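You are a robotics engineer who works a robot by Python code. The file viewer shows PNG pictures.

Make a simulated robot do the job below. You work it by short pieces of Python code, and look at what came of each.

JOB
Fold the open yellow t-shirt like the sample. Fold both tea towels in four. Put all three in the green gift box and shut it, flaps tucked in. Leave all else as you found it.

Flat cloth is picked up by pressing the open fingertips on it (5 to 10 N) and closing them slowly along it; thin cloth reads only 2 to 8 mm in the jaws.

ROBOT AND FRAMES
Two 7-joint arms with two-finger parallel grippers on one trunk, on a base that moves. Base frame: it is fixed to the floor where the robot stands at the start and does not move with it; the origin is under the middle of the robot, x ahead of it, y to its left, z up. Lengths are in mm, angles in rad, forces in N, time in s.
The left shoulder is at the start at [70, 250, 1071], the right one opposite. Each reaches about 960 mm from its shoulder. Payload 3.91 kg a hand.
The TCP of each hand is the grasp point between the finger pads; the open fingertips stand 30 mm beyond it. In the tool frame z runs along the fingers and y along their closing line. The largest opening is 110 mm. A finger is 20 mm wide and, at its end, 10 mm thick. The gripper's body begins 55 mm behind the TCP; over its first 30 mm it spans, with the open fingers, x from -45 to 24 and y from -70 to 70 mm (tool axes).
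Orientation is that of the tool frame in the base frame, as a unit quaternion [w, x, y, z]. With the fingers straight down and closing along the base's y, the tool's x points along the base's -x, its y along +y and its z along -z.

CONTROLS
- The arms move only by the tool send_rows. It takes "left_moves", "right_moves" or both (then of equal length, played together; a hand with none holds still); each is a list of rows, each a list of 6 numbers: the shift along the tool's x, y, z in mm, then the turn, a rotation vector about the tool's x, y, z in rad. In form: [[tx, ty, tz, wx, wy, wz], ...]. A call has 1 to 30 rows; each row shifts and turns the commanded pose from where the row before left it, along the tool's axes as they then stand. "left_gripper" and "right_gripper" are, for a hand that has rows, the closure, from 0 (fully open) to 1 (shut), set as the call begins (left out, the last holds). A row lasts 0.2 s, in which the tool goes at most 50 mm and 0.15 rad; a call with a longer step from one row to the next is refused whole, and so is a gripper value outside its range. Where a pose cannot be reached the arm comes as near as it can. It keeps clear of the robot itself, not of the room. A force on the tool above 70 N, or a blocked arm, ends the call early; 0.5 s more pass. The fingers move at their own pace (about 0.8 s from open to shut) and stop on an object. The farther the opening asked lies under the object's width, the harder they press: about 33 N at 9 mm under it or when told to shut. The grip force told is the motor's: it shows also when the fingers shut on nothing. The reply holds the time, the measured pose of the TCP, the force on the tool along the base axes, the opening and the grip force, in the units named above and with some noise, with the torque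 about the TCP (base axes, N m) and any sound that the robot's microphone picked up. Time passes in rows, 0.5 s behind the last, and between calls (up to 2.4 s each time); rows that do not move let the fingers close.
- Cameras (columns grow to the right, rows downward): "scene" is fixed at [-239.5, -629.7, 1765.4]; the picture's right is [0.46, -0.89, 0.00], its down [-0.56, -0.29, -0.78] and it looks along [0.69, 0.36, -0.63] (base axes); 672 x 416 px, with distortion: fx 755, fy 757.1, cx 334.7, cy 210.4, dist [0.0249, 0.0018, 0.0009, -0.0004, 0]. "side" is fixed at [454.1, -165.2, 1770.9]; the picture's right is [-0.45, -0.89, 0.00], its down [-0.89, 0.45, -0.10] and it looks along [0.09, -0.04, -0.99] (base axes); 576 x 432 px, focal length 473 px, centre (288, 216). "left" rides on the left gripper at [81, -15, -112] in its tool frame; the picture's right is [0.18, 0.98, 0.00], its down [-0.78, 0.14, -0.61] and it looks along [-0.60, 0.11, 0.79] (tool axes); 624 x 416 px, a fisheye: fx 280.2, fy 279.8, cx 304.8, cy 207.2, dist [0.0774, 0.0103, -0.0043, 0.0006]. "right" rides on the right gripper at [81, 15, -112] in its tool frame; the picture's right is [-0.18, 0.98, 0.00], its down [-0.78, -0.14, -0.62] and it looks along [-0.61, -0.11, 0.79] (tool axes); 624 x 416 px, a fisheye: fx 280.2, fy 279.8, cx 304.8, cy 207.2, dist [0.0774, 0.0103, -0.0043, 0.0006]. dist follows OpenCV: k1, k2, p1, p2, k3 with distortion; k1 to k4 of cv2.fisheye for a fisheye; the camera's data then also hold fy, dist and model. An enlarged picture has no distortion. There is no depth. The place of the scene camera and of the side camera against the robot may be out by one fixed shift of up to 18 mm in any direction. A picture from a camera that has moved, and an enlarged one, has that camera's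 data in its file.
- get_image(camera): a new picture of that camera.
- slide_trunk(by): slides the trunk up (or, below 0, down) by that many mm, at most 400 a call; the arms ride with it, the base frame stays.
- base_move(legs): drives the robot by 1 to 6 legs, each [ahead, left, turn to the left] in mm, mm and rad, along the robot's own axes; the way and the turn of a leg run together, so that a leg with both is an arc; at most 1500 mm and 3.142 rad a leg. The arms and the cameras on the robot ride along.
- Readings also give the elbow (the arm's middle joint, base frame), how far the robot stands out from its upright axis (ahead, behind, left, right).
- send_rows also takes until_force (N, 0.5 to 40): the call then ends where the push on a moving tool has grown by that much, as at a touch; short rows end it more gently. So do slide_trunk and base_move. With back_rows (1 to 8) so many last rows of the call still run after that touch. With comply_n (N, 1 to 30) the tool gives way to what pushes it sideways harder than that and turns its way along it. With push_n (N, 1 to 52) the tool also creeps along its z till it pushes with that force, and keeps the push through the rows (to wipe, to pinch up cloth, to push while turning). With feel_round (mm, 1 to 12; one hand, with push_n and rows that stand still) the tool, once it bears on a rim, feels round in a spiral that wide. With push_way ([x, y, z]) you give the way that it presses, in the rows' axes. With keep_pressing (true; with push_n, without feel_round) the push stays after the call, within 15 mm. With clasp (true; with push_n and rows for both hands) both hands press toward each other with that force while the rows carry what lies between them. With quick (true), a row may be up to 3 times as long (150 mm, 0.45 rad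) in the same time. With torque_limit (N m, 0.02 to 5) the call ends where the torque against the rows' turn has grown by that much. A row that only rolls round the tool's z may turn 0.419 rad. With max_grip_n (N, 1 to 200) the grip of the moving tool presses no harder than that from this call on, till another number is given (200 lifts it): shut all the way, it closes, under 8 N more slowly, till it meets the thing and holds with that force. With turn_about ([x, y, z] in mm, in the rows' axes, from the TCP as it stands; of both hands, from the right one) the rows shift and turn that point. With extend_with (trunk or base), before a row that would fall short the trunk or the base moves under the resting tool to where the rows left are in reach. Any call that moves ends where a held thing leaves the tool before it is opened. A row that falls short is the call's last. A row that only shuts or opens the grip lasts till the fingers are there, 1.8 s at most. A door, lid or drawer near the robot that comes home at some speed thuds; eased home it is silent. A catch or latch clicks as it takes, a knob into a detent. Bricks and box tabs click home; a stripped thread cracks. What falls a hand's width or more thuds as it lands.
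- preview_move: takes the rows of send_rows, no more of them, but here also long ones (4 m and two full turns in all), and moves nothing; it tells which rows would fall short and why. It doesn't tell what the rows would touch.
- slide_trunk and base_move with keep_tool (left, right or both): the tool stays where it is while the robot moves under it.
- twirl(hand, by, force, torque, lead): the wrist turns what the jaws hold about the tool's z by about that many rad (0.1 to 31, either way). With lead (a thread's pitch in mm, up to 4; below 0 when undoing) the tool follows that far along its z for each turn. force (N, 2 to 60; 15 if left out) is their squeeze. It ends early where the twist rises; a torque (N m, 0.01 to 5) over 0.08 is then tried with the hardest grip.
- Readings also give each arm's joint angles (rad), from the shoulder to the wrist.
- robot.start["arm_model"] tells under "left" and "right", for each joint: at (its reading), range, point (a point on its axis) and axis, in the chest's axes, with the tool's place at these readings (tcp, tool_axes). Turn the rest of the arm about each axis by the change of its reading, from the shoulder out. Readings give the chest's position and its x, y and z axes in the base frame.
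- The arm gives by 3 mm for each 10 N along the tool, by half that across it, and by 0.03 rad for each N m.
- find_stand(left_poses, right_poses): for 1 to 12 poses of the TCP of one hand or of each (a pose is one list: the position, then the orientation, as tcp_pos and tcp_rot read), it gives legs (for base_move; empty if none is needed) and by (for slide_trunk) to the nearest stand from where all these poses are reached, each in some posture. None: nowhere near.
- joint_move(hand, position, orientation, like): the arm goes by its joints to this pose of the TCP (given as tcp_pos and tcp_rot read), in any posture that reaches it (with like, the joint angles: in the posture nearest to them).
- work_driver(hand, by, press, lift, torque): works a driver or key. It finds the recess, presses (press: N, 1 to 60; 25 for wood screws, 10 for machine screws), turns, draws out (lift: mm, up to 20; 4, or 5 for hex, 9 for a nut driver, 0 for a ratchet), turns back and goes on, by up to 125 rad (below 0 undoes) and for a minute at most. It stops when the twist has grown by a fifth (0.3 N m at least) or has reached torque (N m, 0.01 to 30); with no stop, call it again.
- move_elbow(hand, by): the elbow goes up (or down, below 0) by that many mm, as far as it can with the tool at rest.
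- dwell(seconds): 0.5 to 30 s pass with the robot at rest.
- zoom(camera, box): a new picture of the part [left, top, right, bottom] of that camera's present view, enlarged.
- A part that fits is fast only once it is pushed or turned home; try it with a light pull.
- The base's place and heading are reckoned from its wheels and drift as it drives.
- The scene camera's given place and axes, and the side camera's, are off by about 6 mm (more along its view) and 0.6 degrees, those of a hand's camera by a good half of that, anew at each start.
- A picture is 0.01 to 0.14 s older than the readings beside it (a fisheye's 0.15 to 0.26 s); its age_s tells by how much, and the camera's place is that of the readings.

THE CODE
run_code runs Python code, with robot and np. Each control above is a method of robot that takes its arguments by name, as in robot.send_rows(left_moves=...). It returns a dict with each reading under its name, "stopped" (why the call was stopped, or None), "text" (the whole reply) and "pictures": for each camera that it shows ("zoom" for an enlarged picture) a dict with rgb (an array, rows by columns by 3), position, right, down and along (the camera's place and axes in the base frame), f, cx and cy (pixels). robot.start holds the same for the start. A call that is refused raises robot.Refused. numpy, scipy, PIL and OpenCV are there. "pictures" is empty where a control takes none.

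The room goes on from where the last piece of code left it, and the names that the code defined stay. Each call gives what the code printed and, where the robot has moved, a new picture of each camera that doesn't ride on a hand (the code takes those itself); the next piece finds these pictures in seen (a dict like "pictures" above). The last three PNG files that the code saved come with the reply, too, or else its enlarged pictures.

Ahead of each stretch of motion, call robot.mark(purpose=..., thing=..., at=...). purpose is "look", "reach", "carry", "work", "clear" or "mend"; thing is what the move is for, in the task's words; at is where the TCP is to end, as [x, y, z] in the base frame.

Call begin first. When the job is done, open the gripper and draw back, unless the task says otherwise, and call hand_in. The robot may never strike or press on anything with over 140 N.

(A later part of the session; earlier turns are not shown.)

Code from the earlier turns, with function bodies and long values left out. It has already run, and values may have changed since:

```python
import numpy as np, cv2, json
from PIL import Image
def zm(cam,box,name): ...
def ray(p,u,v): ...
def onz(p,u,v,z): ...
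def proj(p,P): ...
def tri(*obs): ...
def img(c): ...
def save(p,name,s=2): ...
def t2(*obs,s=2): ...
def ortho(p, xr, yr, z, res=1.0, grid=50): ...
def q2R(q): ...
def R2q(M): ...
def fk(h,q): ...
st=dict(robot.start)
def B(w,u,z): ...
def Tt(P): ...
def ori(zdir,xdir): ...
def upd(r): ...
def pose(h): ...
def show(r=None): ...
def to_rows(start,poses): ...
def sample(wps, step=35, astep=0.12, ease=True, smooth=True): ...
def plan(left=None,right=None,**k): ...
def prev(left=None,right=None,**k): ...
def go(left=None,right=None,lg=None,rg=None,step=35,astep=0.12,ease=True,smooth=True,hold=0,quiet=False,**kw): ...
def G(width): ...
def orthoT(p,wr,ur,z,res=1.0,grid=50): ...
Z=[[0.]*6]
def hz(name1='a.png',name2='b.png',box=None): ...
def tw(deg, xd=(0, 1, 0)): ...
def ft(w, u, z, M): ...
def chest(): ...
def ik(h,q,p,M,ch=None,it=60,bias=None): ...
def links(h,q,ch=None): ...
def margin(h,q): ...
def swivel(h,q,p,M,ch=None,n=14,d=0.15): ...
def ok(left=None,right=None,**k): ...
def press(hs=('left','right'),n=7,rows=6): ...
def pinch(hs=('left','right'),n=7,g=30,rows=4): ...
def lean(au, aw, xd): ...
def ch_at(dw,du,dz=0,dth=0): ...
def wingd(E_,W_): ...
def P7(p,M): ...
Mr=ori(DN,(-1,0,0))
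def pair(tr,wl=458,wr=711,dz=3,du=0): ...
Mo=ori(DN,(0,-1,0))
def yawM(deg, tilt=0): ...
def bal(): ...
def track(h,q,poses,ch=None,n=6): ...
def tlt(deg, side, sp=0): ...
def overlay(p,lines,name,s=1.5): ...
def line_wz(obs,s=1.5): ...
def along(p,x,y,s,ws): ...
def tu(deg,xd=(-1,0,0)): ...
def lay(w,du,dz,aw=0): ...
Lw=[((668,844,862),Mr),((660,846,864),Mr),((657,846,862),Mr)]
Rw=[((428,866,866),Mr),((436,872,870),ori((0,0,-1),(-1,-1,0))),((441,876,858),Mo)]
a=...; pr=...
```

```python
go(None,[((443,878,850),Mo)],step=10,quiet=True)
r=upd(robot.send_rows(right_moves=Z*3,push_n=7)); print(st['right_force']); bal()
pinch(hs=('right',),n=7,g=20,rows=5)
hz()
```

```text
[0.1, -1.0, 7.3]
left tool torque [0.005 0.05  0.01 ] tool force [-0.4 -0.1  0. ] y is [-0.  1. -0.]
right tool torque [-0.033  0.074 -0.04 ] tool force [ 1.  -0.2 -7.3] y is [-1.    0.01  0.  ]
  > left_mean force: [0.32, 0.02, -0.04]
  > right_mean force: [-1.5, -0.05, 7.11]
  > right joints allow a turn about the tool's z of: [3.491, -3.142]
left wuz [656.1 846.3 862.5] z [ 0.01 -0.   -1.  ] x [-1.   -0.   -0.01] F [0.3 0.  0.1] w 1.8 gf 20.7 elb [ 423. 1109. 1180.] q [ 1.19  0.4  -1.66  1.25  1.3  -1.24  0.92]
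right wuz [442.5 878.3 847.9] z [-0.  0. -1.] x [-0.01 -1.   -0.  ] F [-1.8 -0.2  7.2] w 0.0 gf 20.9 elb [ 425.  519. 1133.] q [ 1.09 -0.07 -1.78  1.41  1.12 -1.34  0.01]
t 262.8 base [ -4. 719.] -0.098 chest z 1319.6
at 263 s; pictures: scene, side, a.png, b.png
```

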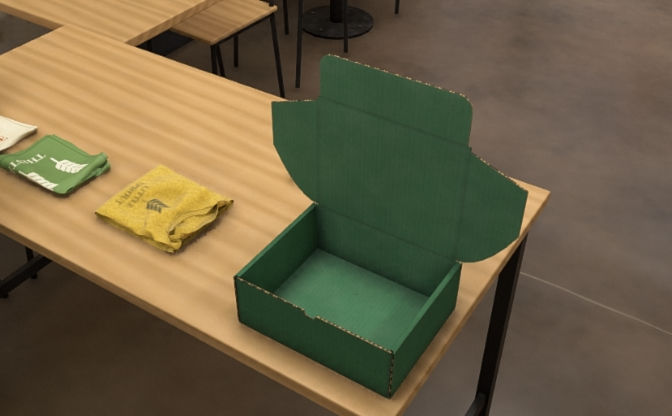

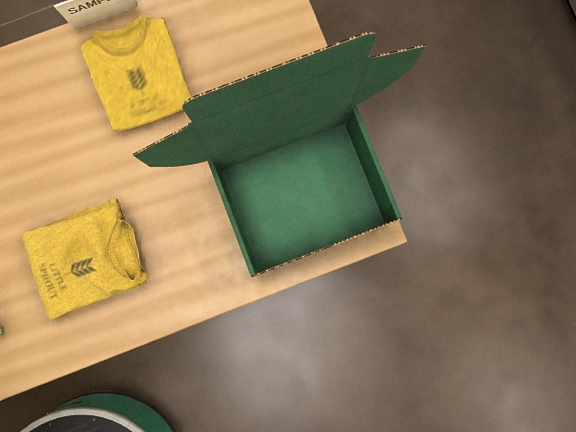

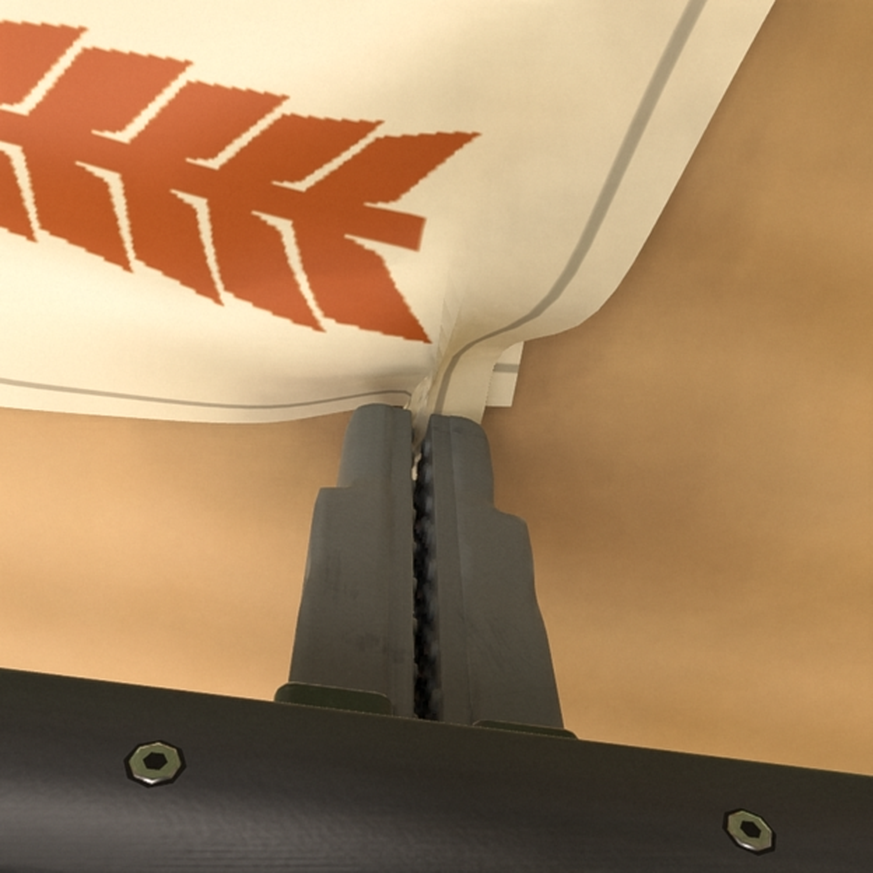

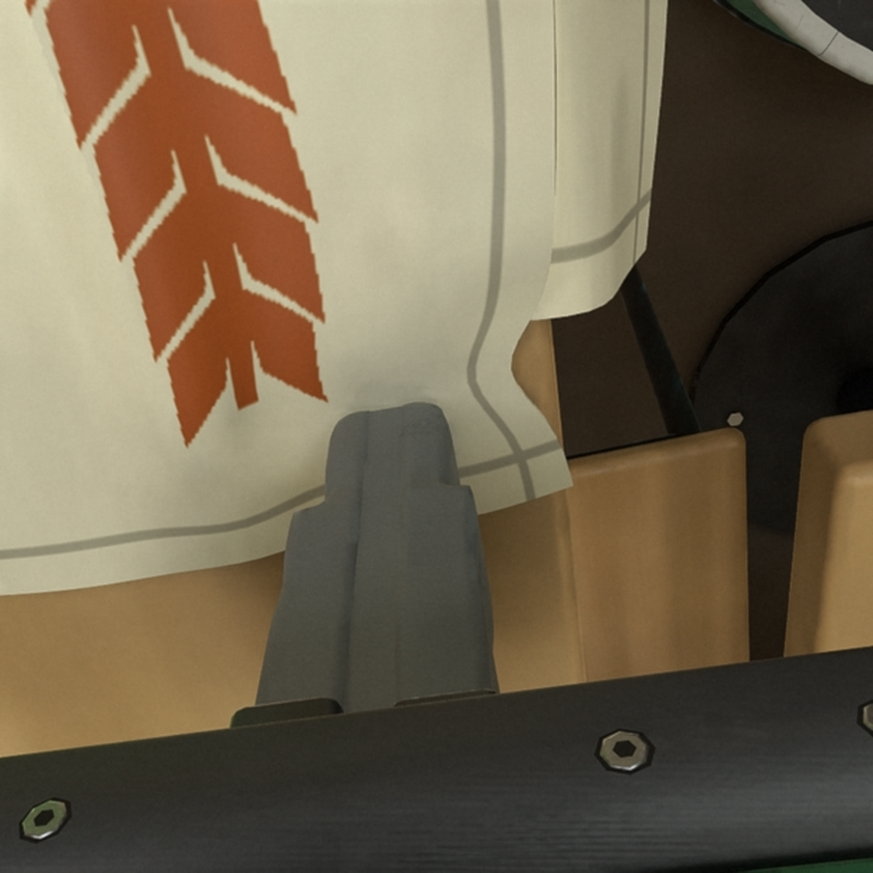

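```python
go([((652,846,863),Mr)],[((445,878,857),Mo)],step=10,quiet=True)
go([((649,846,864),Mr),((647,846,864),Mr),((647,846,864),Mr)],[((451,879,858),Mo),((453,880,855),Mo),((453,880,850),Mo)],rg=G(52),step=4,quiet=True)
r=upd(robot.send_rows(right_moves=Z*3,push_n=8)); print(st['right_force'],st['right_grip_width']); bal()
p=robot.zoom(camera='right',box=[190,70,430,270])['pictures']['zoom']; save(p,'a.png',1.3)
```

```text
[1.2, -0.7, 8.7] 51.9
left tool torque [-0.006  0.041  0.01 ] tool force [-0.3 -0.2 -0.1] y is [ 0.01  1.   -0.  ]
right tool torque [-0.189  0.017 -0.021] tool force [ 0.6 -1.3 -8.7] y is [-1. -0. -0.]
at 266 s; pictures: scene, side, a.png
```

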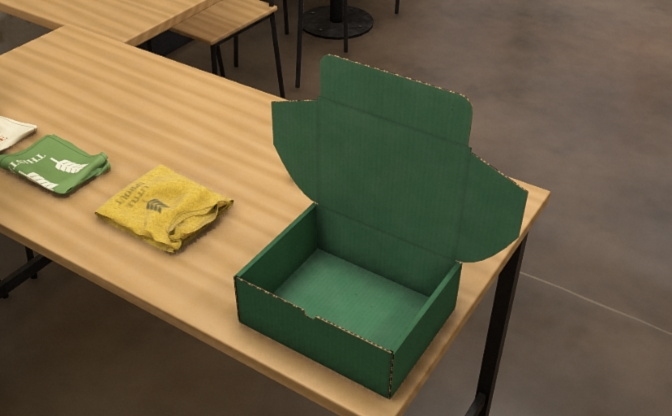

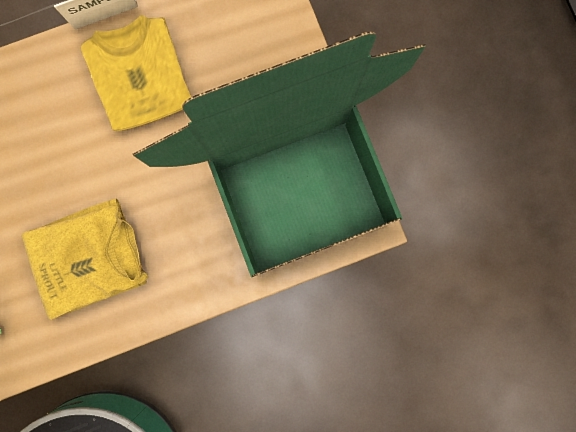

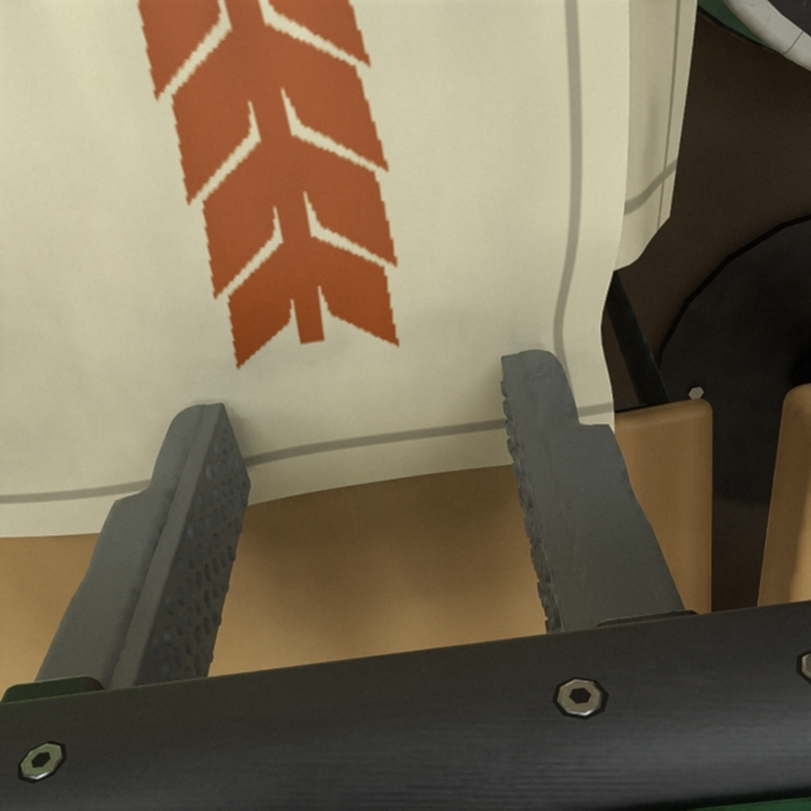

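```python
def ycen(h):
    M=pose(h)[1]; t=M.T@np.array(st[h+'_ft_torque'])*1000; f=M.T@np.array(st[h+'_force']); return (t[0]+30*f[1])/f[2]
for k in range(3):
    y=ycen('right'); print('load at y',round(y,1))
    if abs(y)<12: break
    r=upd(robot.send_rows(right_moves=[[0,0,0,-np.sign(y)*0.011,0,0]]+Z,push_n=8))
print('load at y',round(ycen('right'),1))
r=upd(robot.send_rows(right_moves=Z*8,right_gripper=1,push_n=8,max_grip_n=7)); show(r); print(ycen('right'))
p=robot.zoom(camera='right',box=[190,70,430,270])['pictures']['zoom']; save(p,'a.png',1.3)
```

```text
load at y 26.2
load at y 5.3
load at y 5.3
  > left_mean force: [-0.09, 0.17, 0.0]
  > right_mean force: [1.27, -0.73, 7.99]
  > right joints allow a turn about the tool's z of: [3.491, -2.967]
left wuz [646.9 845.6 863.7] z [-0.01 -0.   -1.  ] x [-1.    0.01  0.01] F [-0.1  0.2  0. ] w 1.8 gf 20.3 elb [ 421. 1115. 1180.] q [ 1.19  0.41 -1.66  1.28  1.3  -1.25  0.92]
right wuz [453.8 880.1 847.7] z [-0.  0. -1.] x [ 0. -1. -0.] F [ 1.6 -0.6  8.7] w 2.9 gf 8.3 elb [ 424.  521. 1133.] q [ 1.09 -0.07 -1.77  1.37  1.12 -1.34 -0.03]
t 271.3 base [ -4. 719.] -0.098 chest z 1319.4
5.030988769721865
at 271 s; pictures: scene, side, a.png
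```

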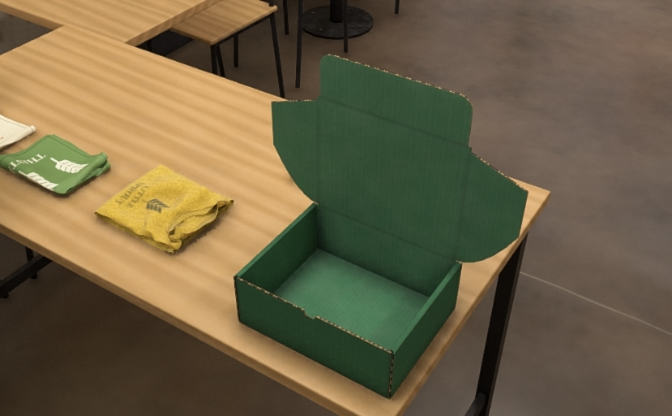

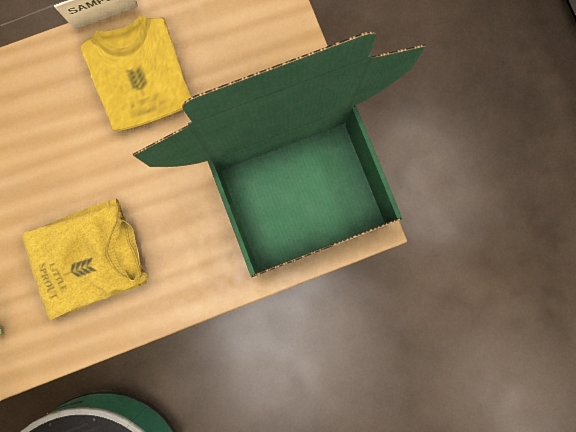

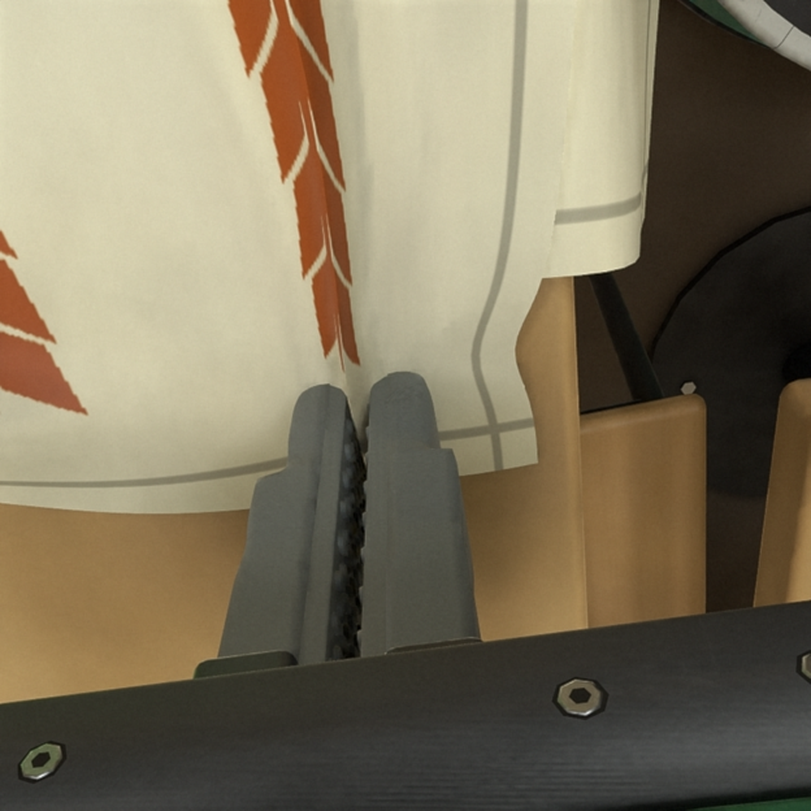

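```python
r=upd(robot.send_rows(right_moves=Z*2,right_gripper=1,max_grip_n=20)); print(st['right_grip_width'],st['right_finger_force'])
Lw=[ft(645,818,893,Mr),ft(643,752,958,Mr),ft(640,690,982,Mr),ft(640,665,982,Mr)]
Rw=[ft(456,847,898,Mo),ft(457,770,983,Mo),ft(457,690,1018,Mo),ft(457,655,1018,Mo)]
if ok(Lw,Rw,step=30):
    go(Lw,Rw,step=30)
    pl=img('left'); pr=img('right')
    a=orthoT(pl,(340,720),(600,960),819,0.4,20); save(a,'a.png',1.0) if not isinstance(a,Image.Image) else a.save('a.png')
    a=orthoT(pr,(340,720),(600,960),819,0.4,20); save(a,'b.png',1.0) if not isinstance(a,Image.Image) else a.save('b.png')
    Image.fromarray(np.vstack([np.array(Image.fromarray(pl['rgb']).resize((1248,832),Image.LANCZOS)),np.array(Image.fromarray(pr['rgb']).resize((1248,832),Image.LANCZOS))])).save('c.png')
```

```text
2.5 20.4
12 rows: every row is in reach
  > left joints allow a turn about the tool's z of: [4.014, -1.92]
  > right joints allow a turn about the tool's z of: [3.142, -2.967]
left wuz [ 640.1  664.4 1012.9] z [ 0.  0. -1.] x [-1. -0. -0.] F [ 0.  -0.2  0. ] w 1.8 gf 20.0 elb [ 466.  993. 1244.] q [ 1.38  0.1  -1.59  1.24  1.4  -1.47  1.16]
right wuz [ 456.4  654.3 1045.9] z [-0. -0. -1.] x [-0. -1.  0.] F [ 0.  -0.1 -0.1] w 2.5 gf 20.5 elb [ 420.  287. 1245.] q [ 1.36  0.53 -1.57  2.07  1.35 -1.57 -0.03]
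t 275.6 base [ -4. 719.] -0.098 chest z 1320.0
at 276 s; pictures: scene, side, a.png, b.png, c.png
```

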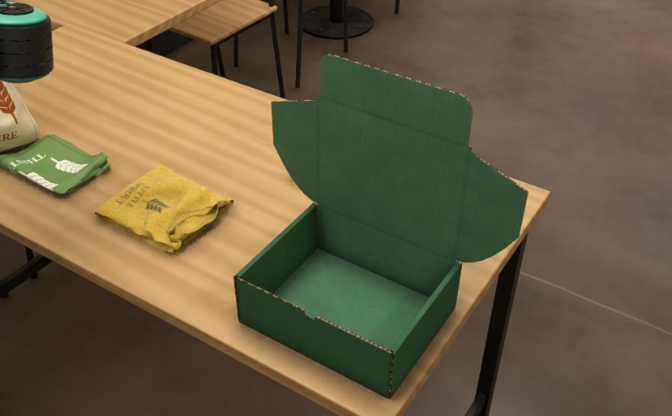

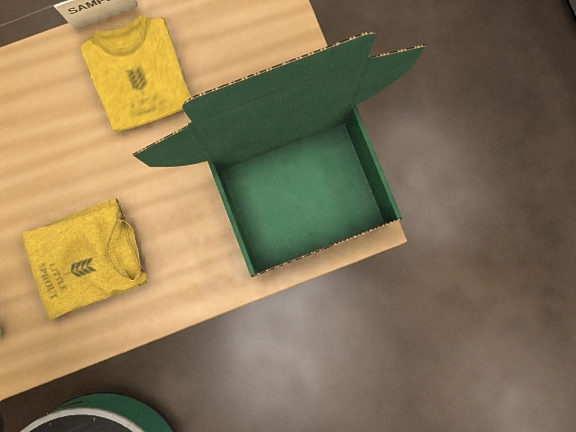

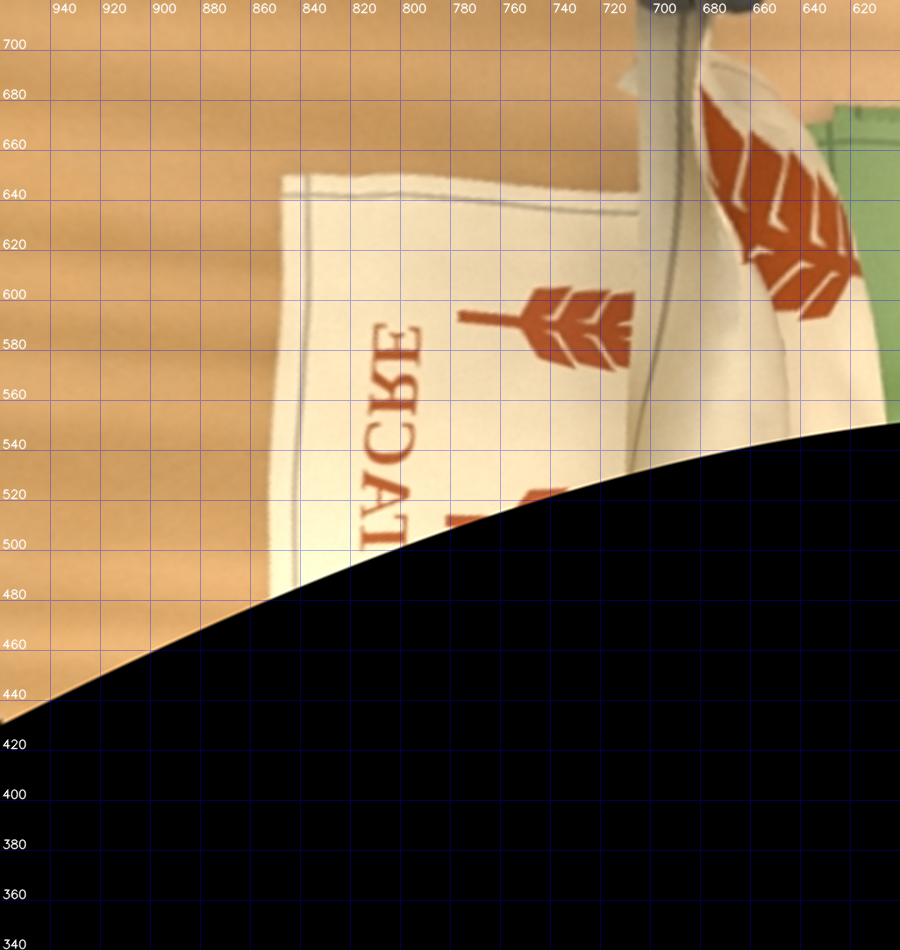

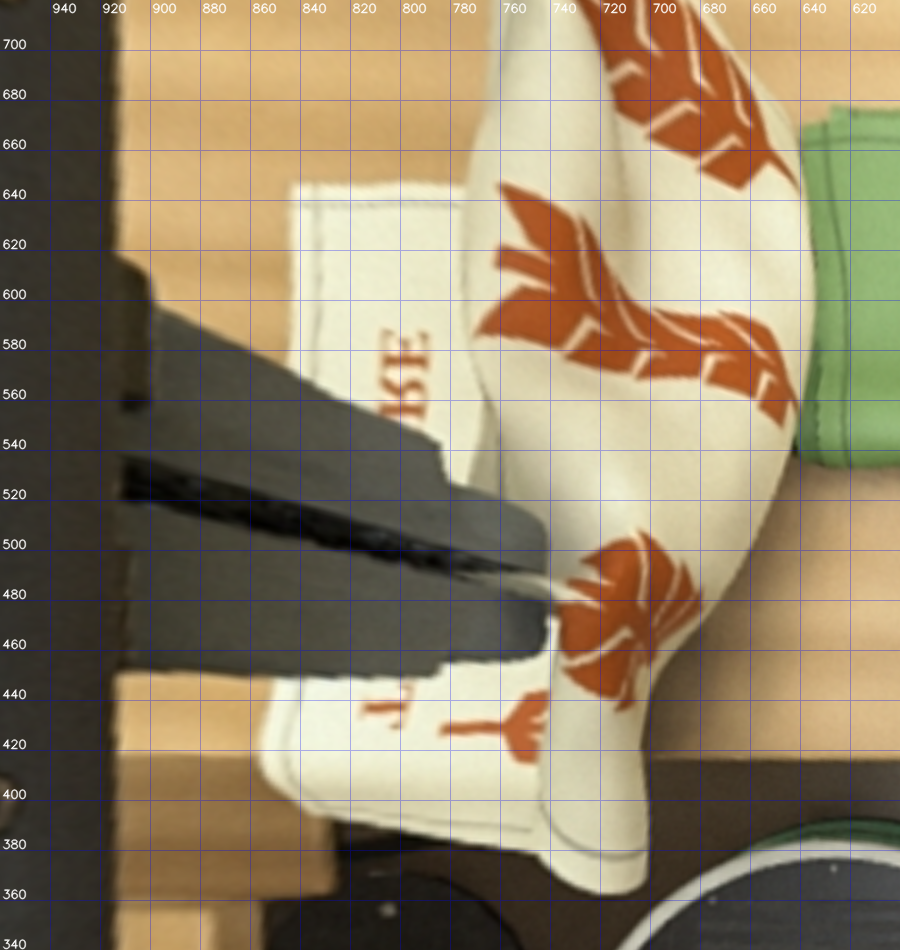

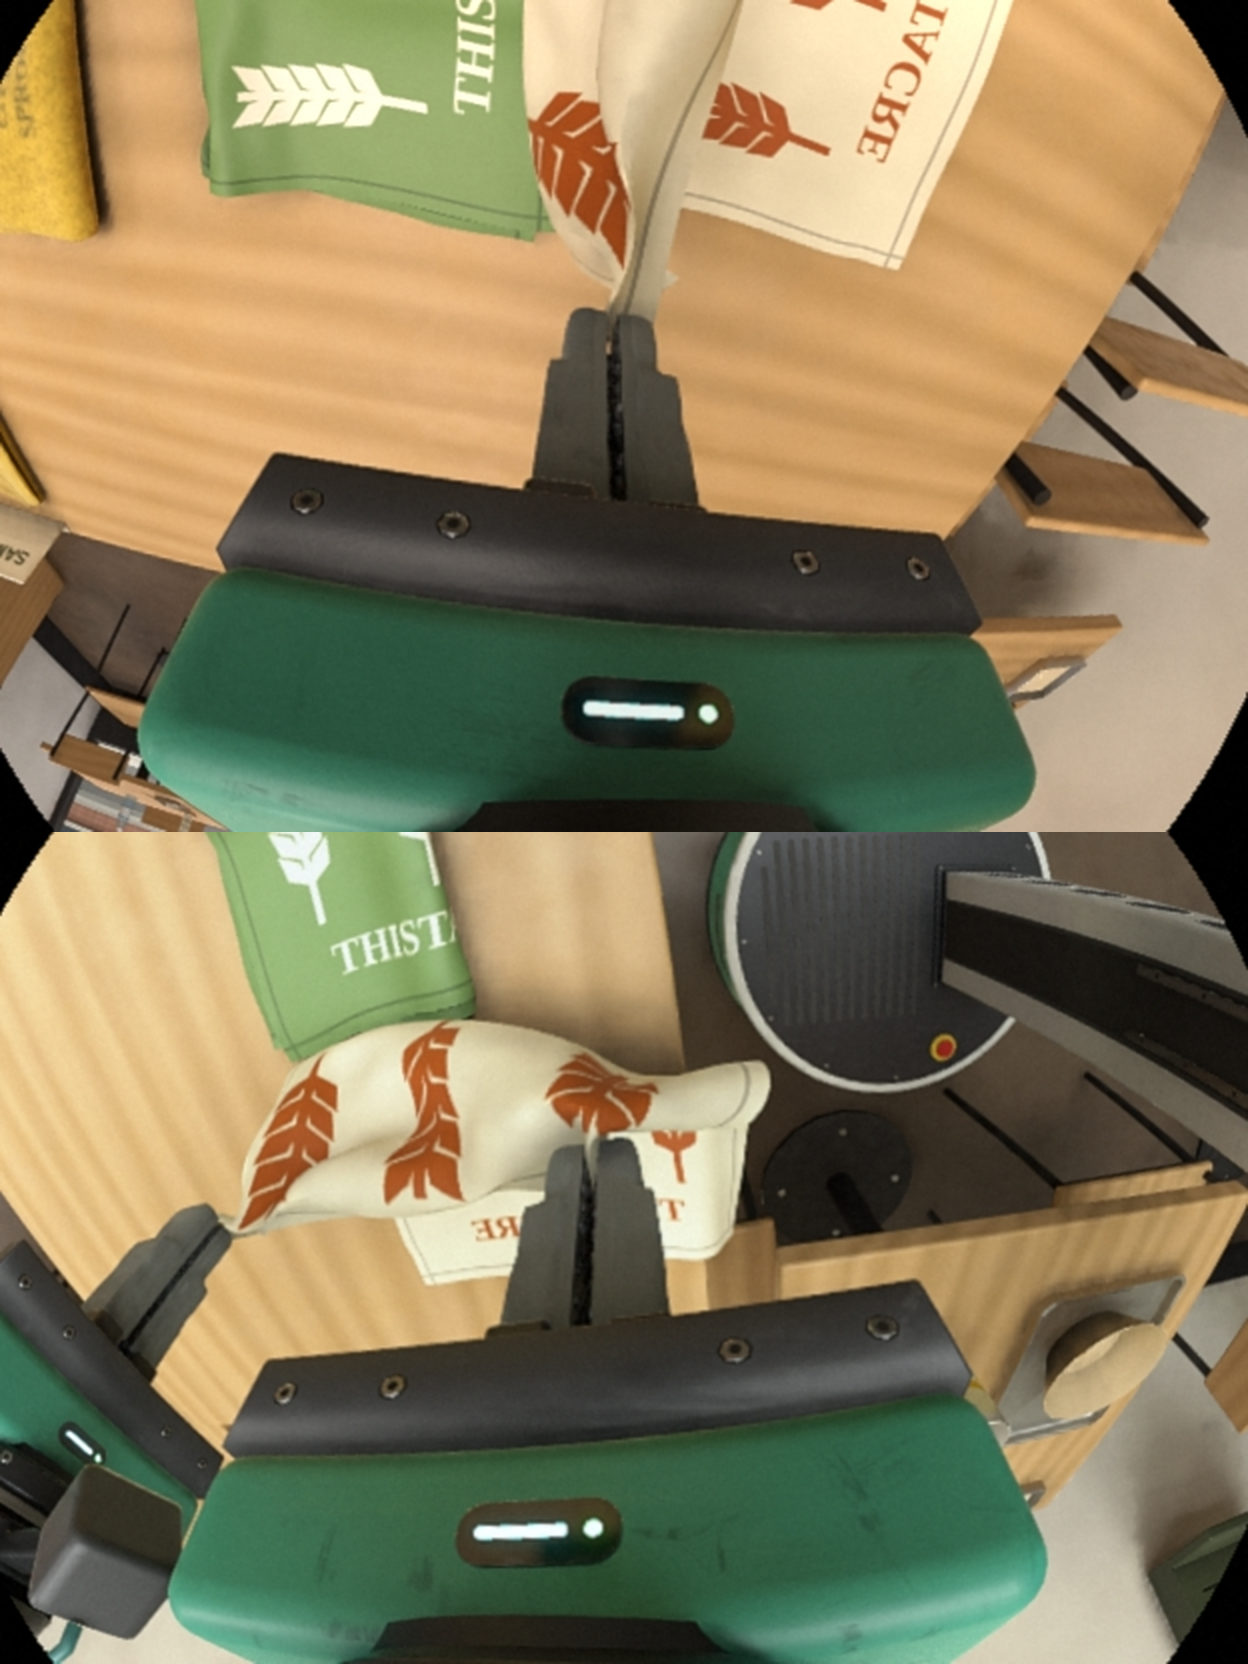

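```python
Lw=[ft(641,668,968,Mr),ft(642,730,948,Mr),ft(643,790,888,Mr),ft(644,817,827,Mr)]
Rw=[ft(456,664,992,Mo),ft(455,748,968,Mo),ft(454,815,896,Mo),ft(453,844,826,Mo)]
if ok(Lw,Rw,step=26):
    go(Lw,Rw,step=26)
    pl=img('left'); pr=img('right')
    Image.fromarray(np.vstack([np.array(Image.fromarray(pl['rgb']).resize((1248,832),Image.LANCZOS)),np.array(Image.fromarray(pr['rgb']).resize((1248,832),Image.LANCZOS))])).save('c.png')
    zm('scene',[0,90,130,200],'a.png')
```

```text
13 rows: every row is in reach
  > left joints allow a turn about the tool's z of: [3.84, -2.094]
  > right joints allow a turn about the tool's z of: [3.491, -2.967]
left wuz [643.5 817.  856.1] z [-0. -0. -1.] x [-1.  0.  0.] F [ 0.3 -0.3  0. ] w 1.8 gf 20.0 elb [ 427. 1093. 1175.] q [ 1.19  0.36 -1.68  1.26  1.29 -1.24  0.97]
right wuz [452.9 844.7 855.4] z [ 0. -0. -1.] x [ 0. -1.  0.] F [0.  0.  0.2] w 2.5 gf 21.1 elb [ 427.  485. 1133.] q [ 1.1   0.02 -1.75  1.49  1.1  -1.36 -0.01]
t 279.7 base [ -4. 719.] -0.098 chest z 1319.1
at 280 s; pictures: scene, side, c.png, a.png
```

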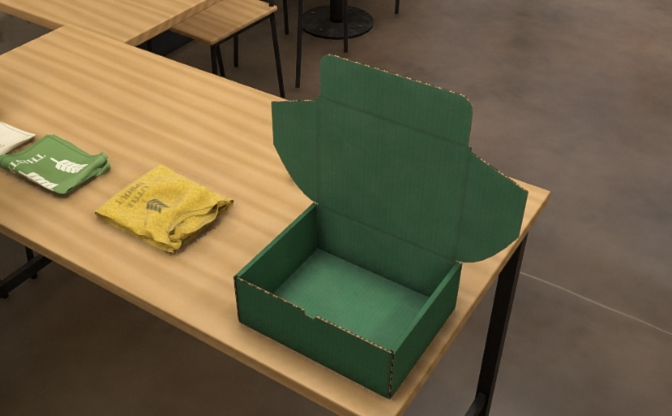

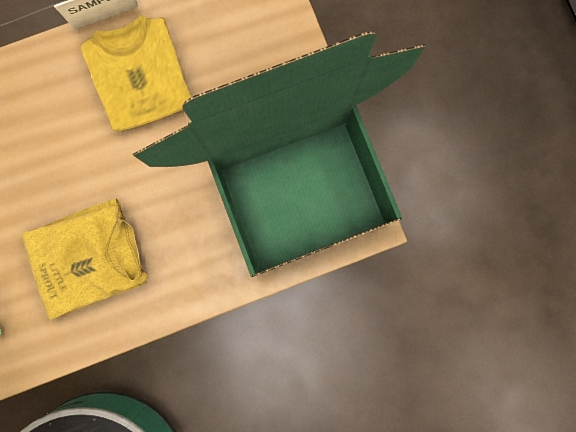

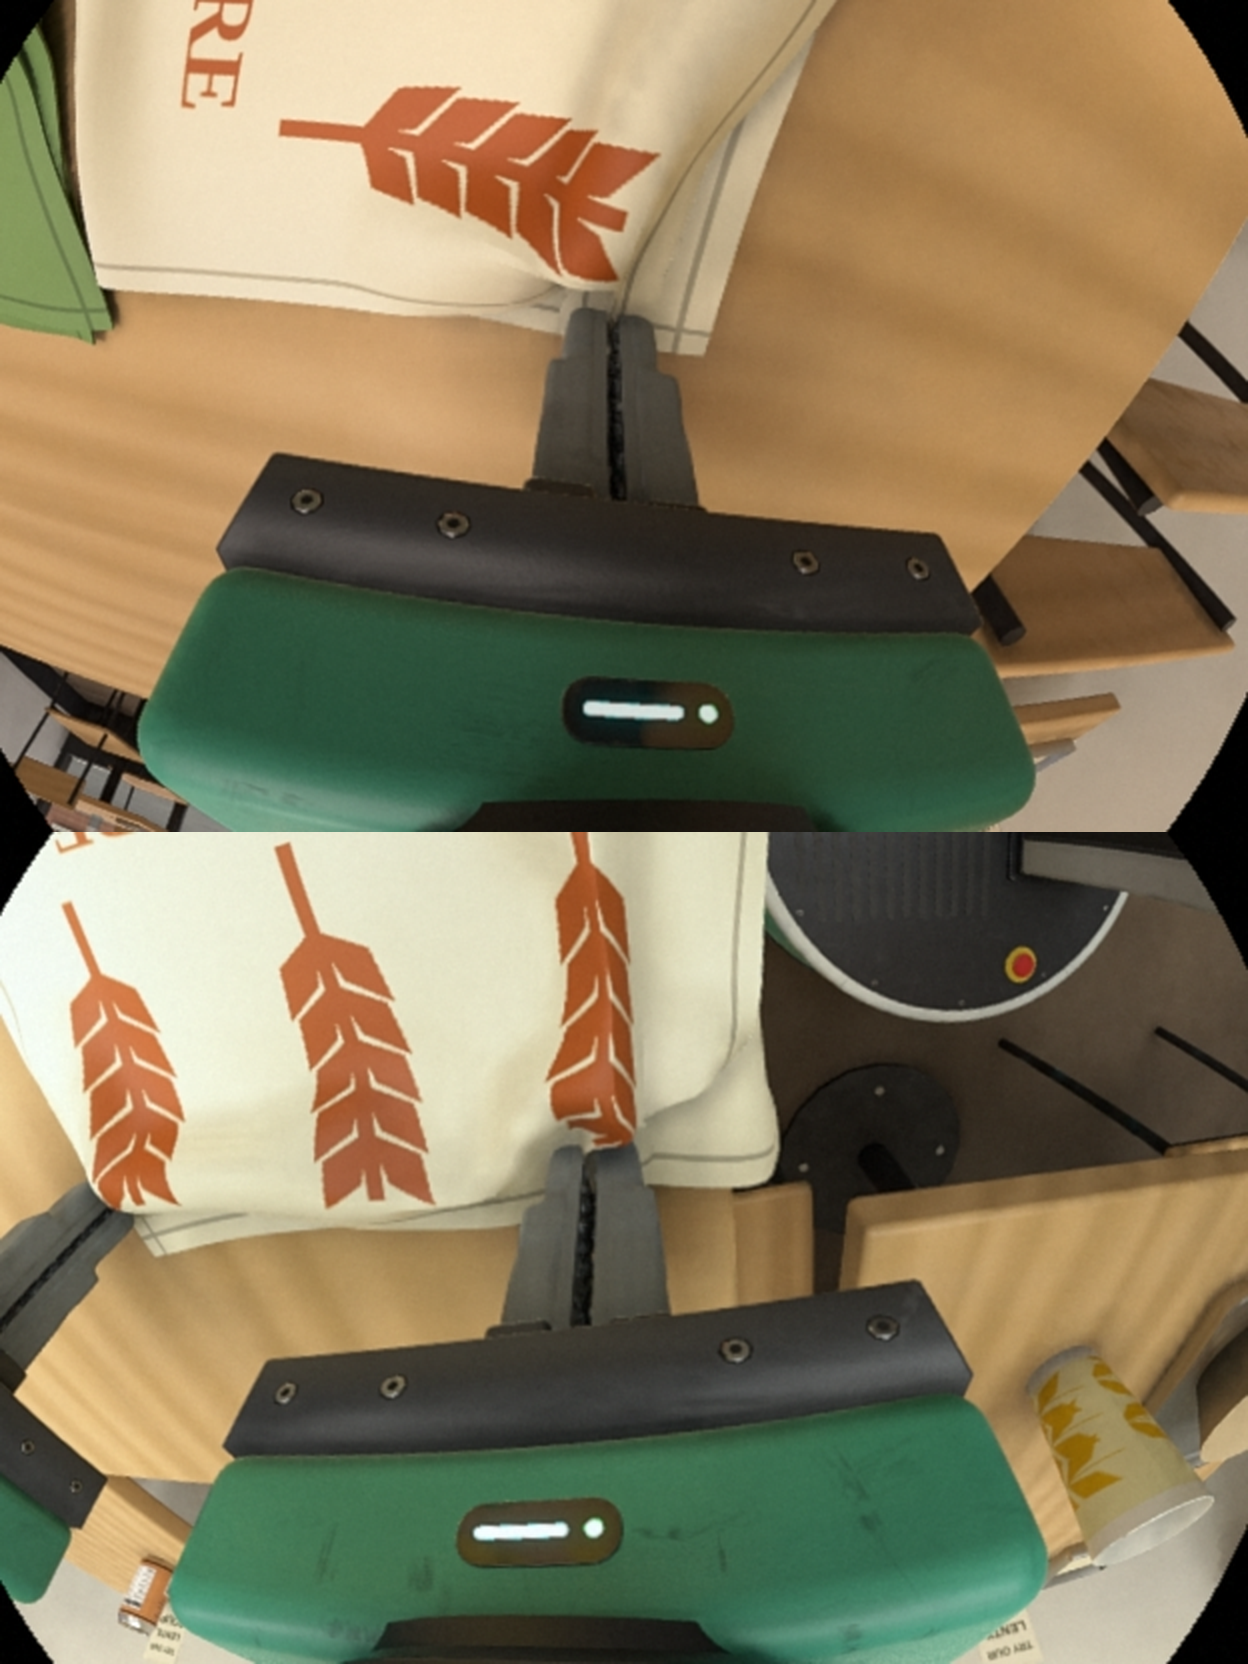

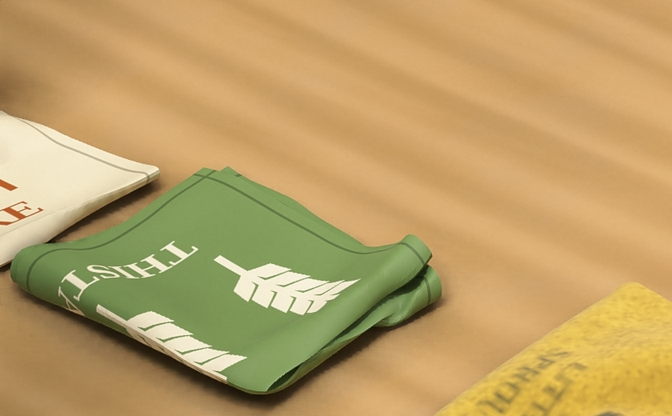

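```python
p=robot.zoom(camera='left',box=[200,40,440,220])['pictures']['zoom']; save(p,'a.png',1.5)
p=robot.zoom(camera='right',box=[210,40,430,220])['pictures']['zoom']; save(p,'b.png',1.5)
a=orthoT(pl,(520,700),(600,900),822,0.3,20); save(a,'c.png',1.0) if not isinstance(a,Image.Image) else a.save('c.png')
```

```text
at 280 s; pictures: a.png, b.png, c.png
```

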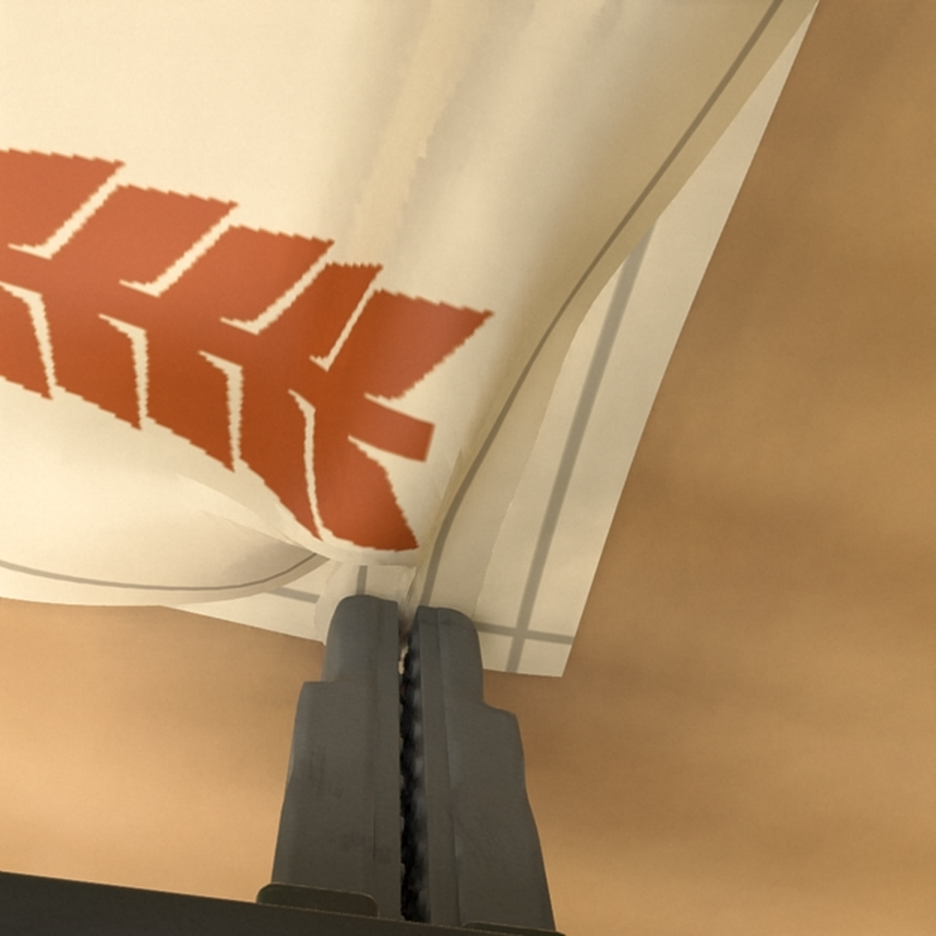

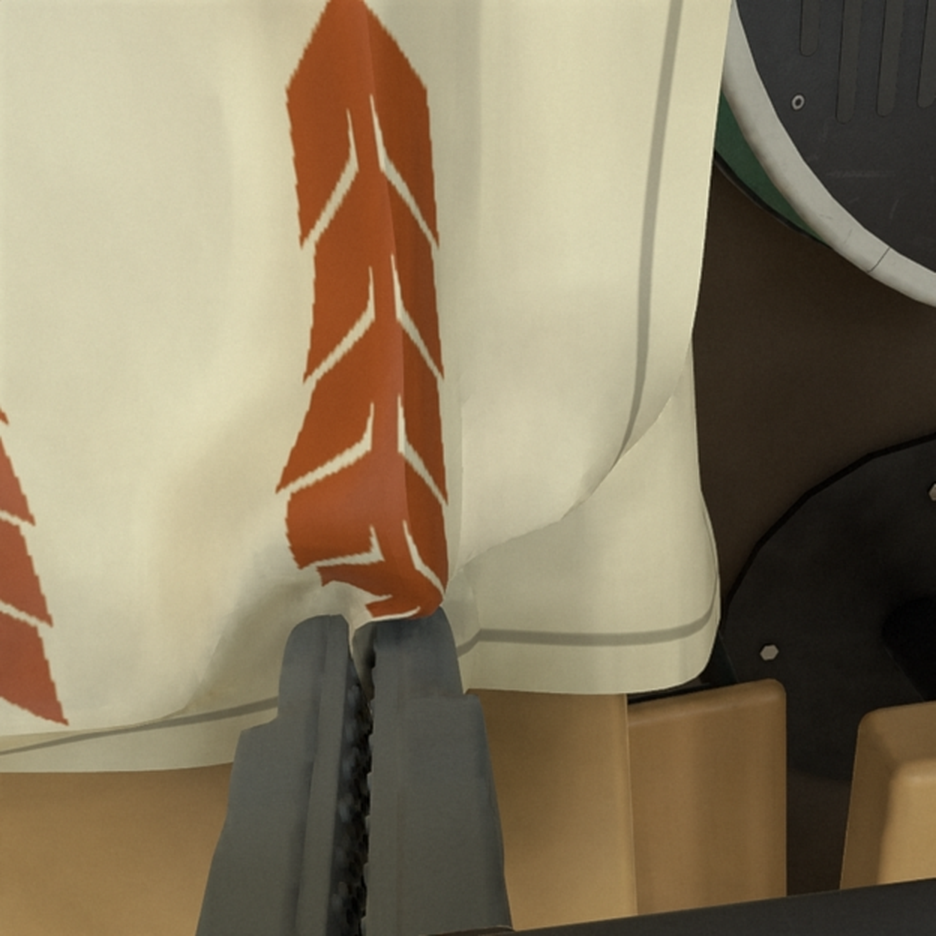

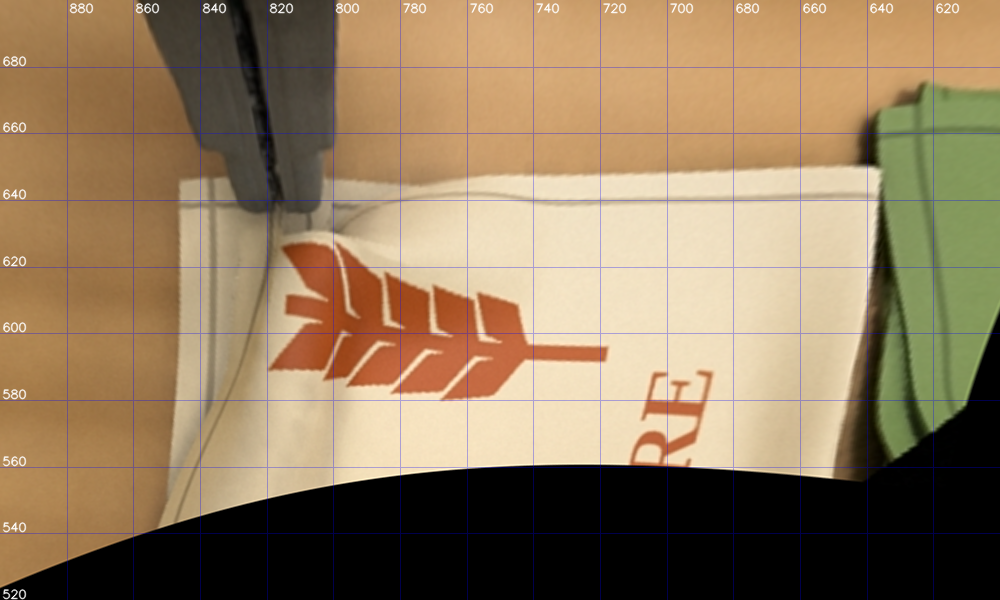

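```python
go([ft(643,824,830,Mr),ft(642,830,826,Mr)],[ft(453,850,834,Mo),ft(453,853,824,Mo)],step=7,quiet=True)
p=robot.zoom(camera='left',box=[200,40,440,220])['pictures']['zoom']; save(p,'c.png',1.0)
go([ft(642,840,824,Mr)],[ft(430,853,823,Mo)],lg=G(24),rg=G(50),step=9,ease=False,hold=1)
p=robot.zoom(camera='left',box=[200,40,440,220])['pictures']['zoom']; save(p,'a.png',1.5)
p=robot.zoom(camera='right',box=[190,40,430,220])['pictures']['zoom']; save(p,'b.png',1.5)
```

```text
> left joints allow a turn about the tool's z of: [3.84, -2.094]
  > right joints allow a turn about the tool's z of: [3.491, -3.142]
left wuz [641.8 839.8 853.8] z [ 0.  0. -1.] x [-1.  0. -0.] F [ 0.1 -0.5  0.1] w 23.8 gf 0.0 elb [ 420. 1111. 1175.] q [ 1.18  0.4  -1.68  1.29  1.28 -1.23  0.96]
right wuz [430.2 852.5 853.1] z [ 0.    0.01 -1.  ] x [ 0.   -1.   -0.01] F [-0.1  0.1 -0.3] w 50.5 gf 0.1 elb [ 424.  489. 1125.] q [ 1.07  0.01 -1.76  1.52  1.07 -1.37  0.04]
t 282.2 base [ -4. 719.] -0.098 chest z 1319.2
at 282 s; pictures: scene, side, c.png, a.png, b.png
```

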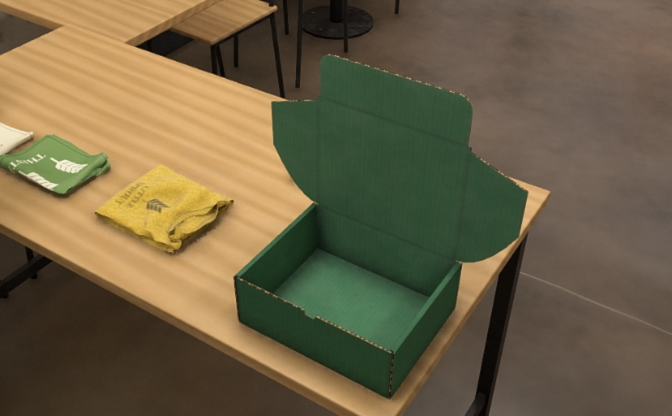

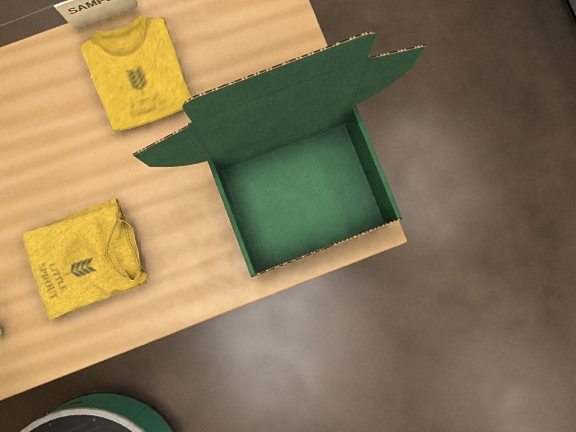

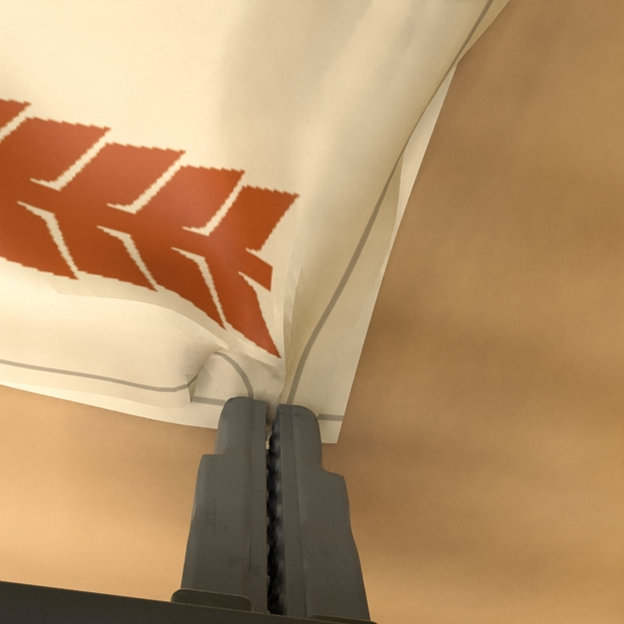

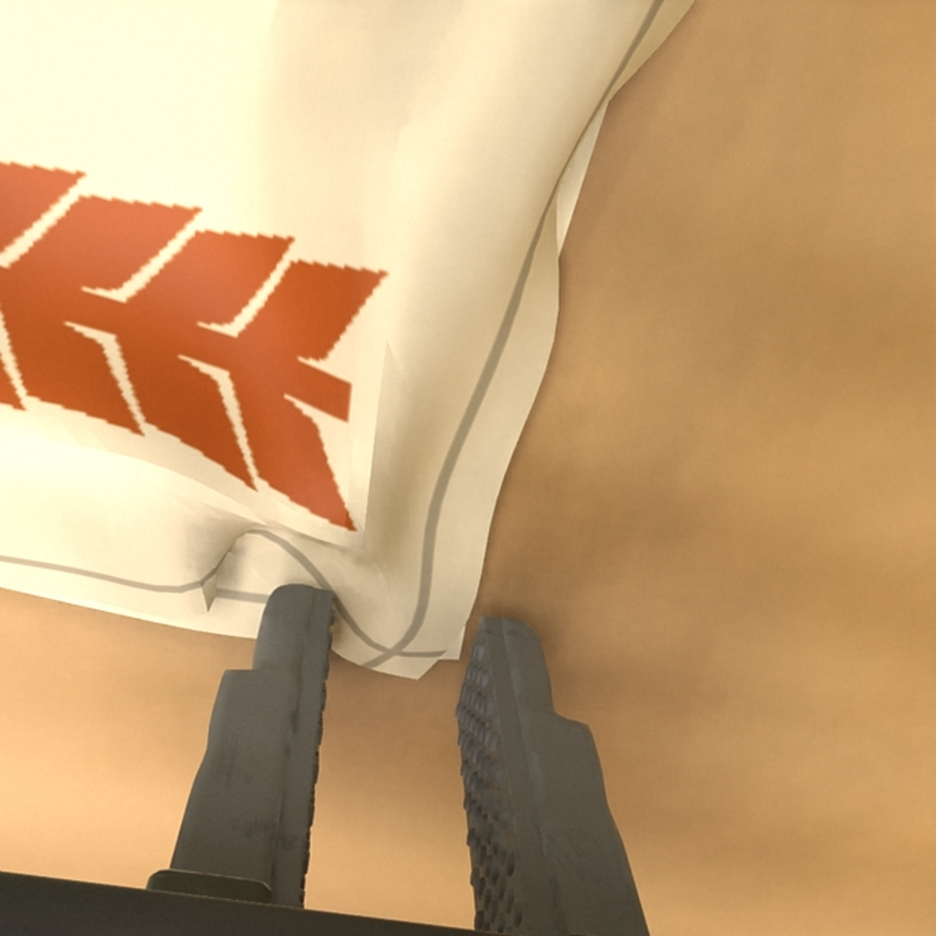

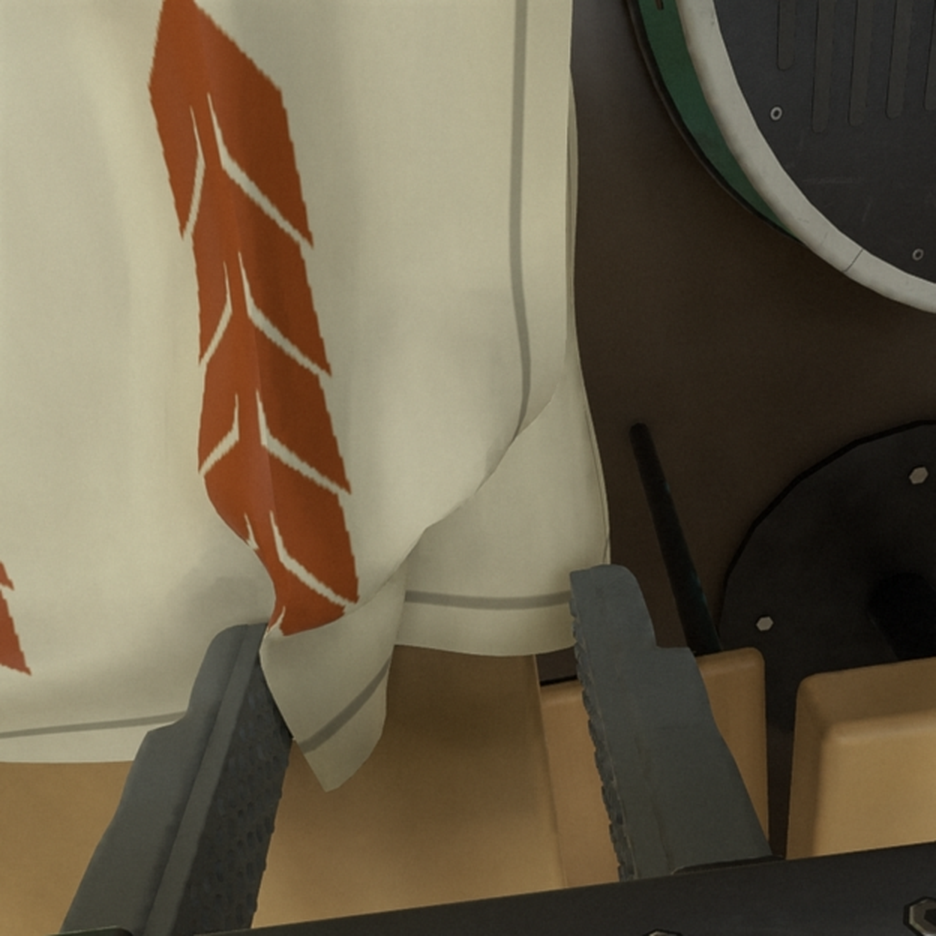

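```python
Lw=[ft(642,842,850,Mr),ft(630,850,900,yawM(20))]
Rw=[ft(402,848,825.5,Mo),ft(372,842,825.5,Mo)]
go(Lw,Rw,step=12)
p=robot.zoom(camera='right',box=[130,20,430,240])['pictures']['zoom']; save(p,'b.png',1.5)
pl=img('left'); save(pl,'a.png',2)
```

```text
> left joints allow a turn about the tool's z of: [3.665, -2.443]
  > right joints allow a turn about the tool's z of: [3.491, -3.316]
left wuz [630.8 850.3 930.3] z [-0. -0. -1.] x [-0.94  0.34  0.  ] F [ 0.2 -0.2 -0.3] w 23.8 gf 0.0 elb [ 422. 1144. 1218.] q [ 1.29  0.49 -1.66  1.46  1.34 -1.32  0.66]
right wuz [372.3 842.3 855. ] z [-0.   -0.01 -1.  ] x [-0.01 -1.    0.01] F [ 0.  -0.4 -0.3] w 50.5 gf 0.1 elb [ 419.  483. 1118.] q [ 1.05  0.02 -1.81  1.67  1.02 -1.41  0.19]
t 284.2 base [ -4. 719.] -0.098 chest z 1320.0
at 285 s; pictures: scene, side, b.png, a.png
```

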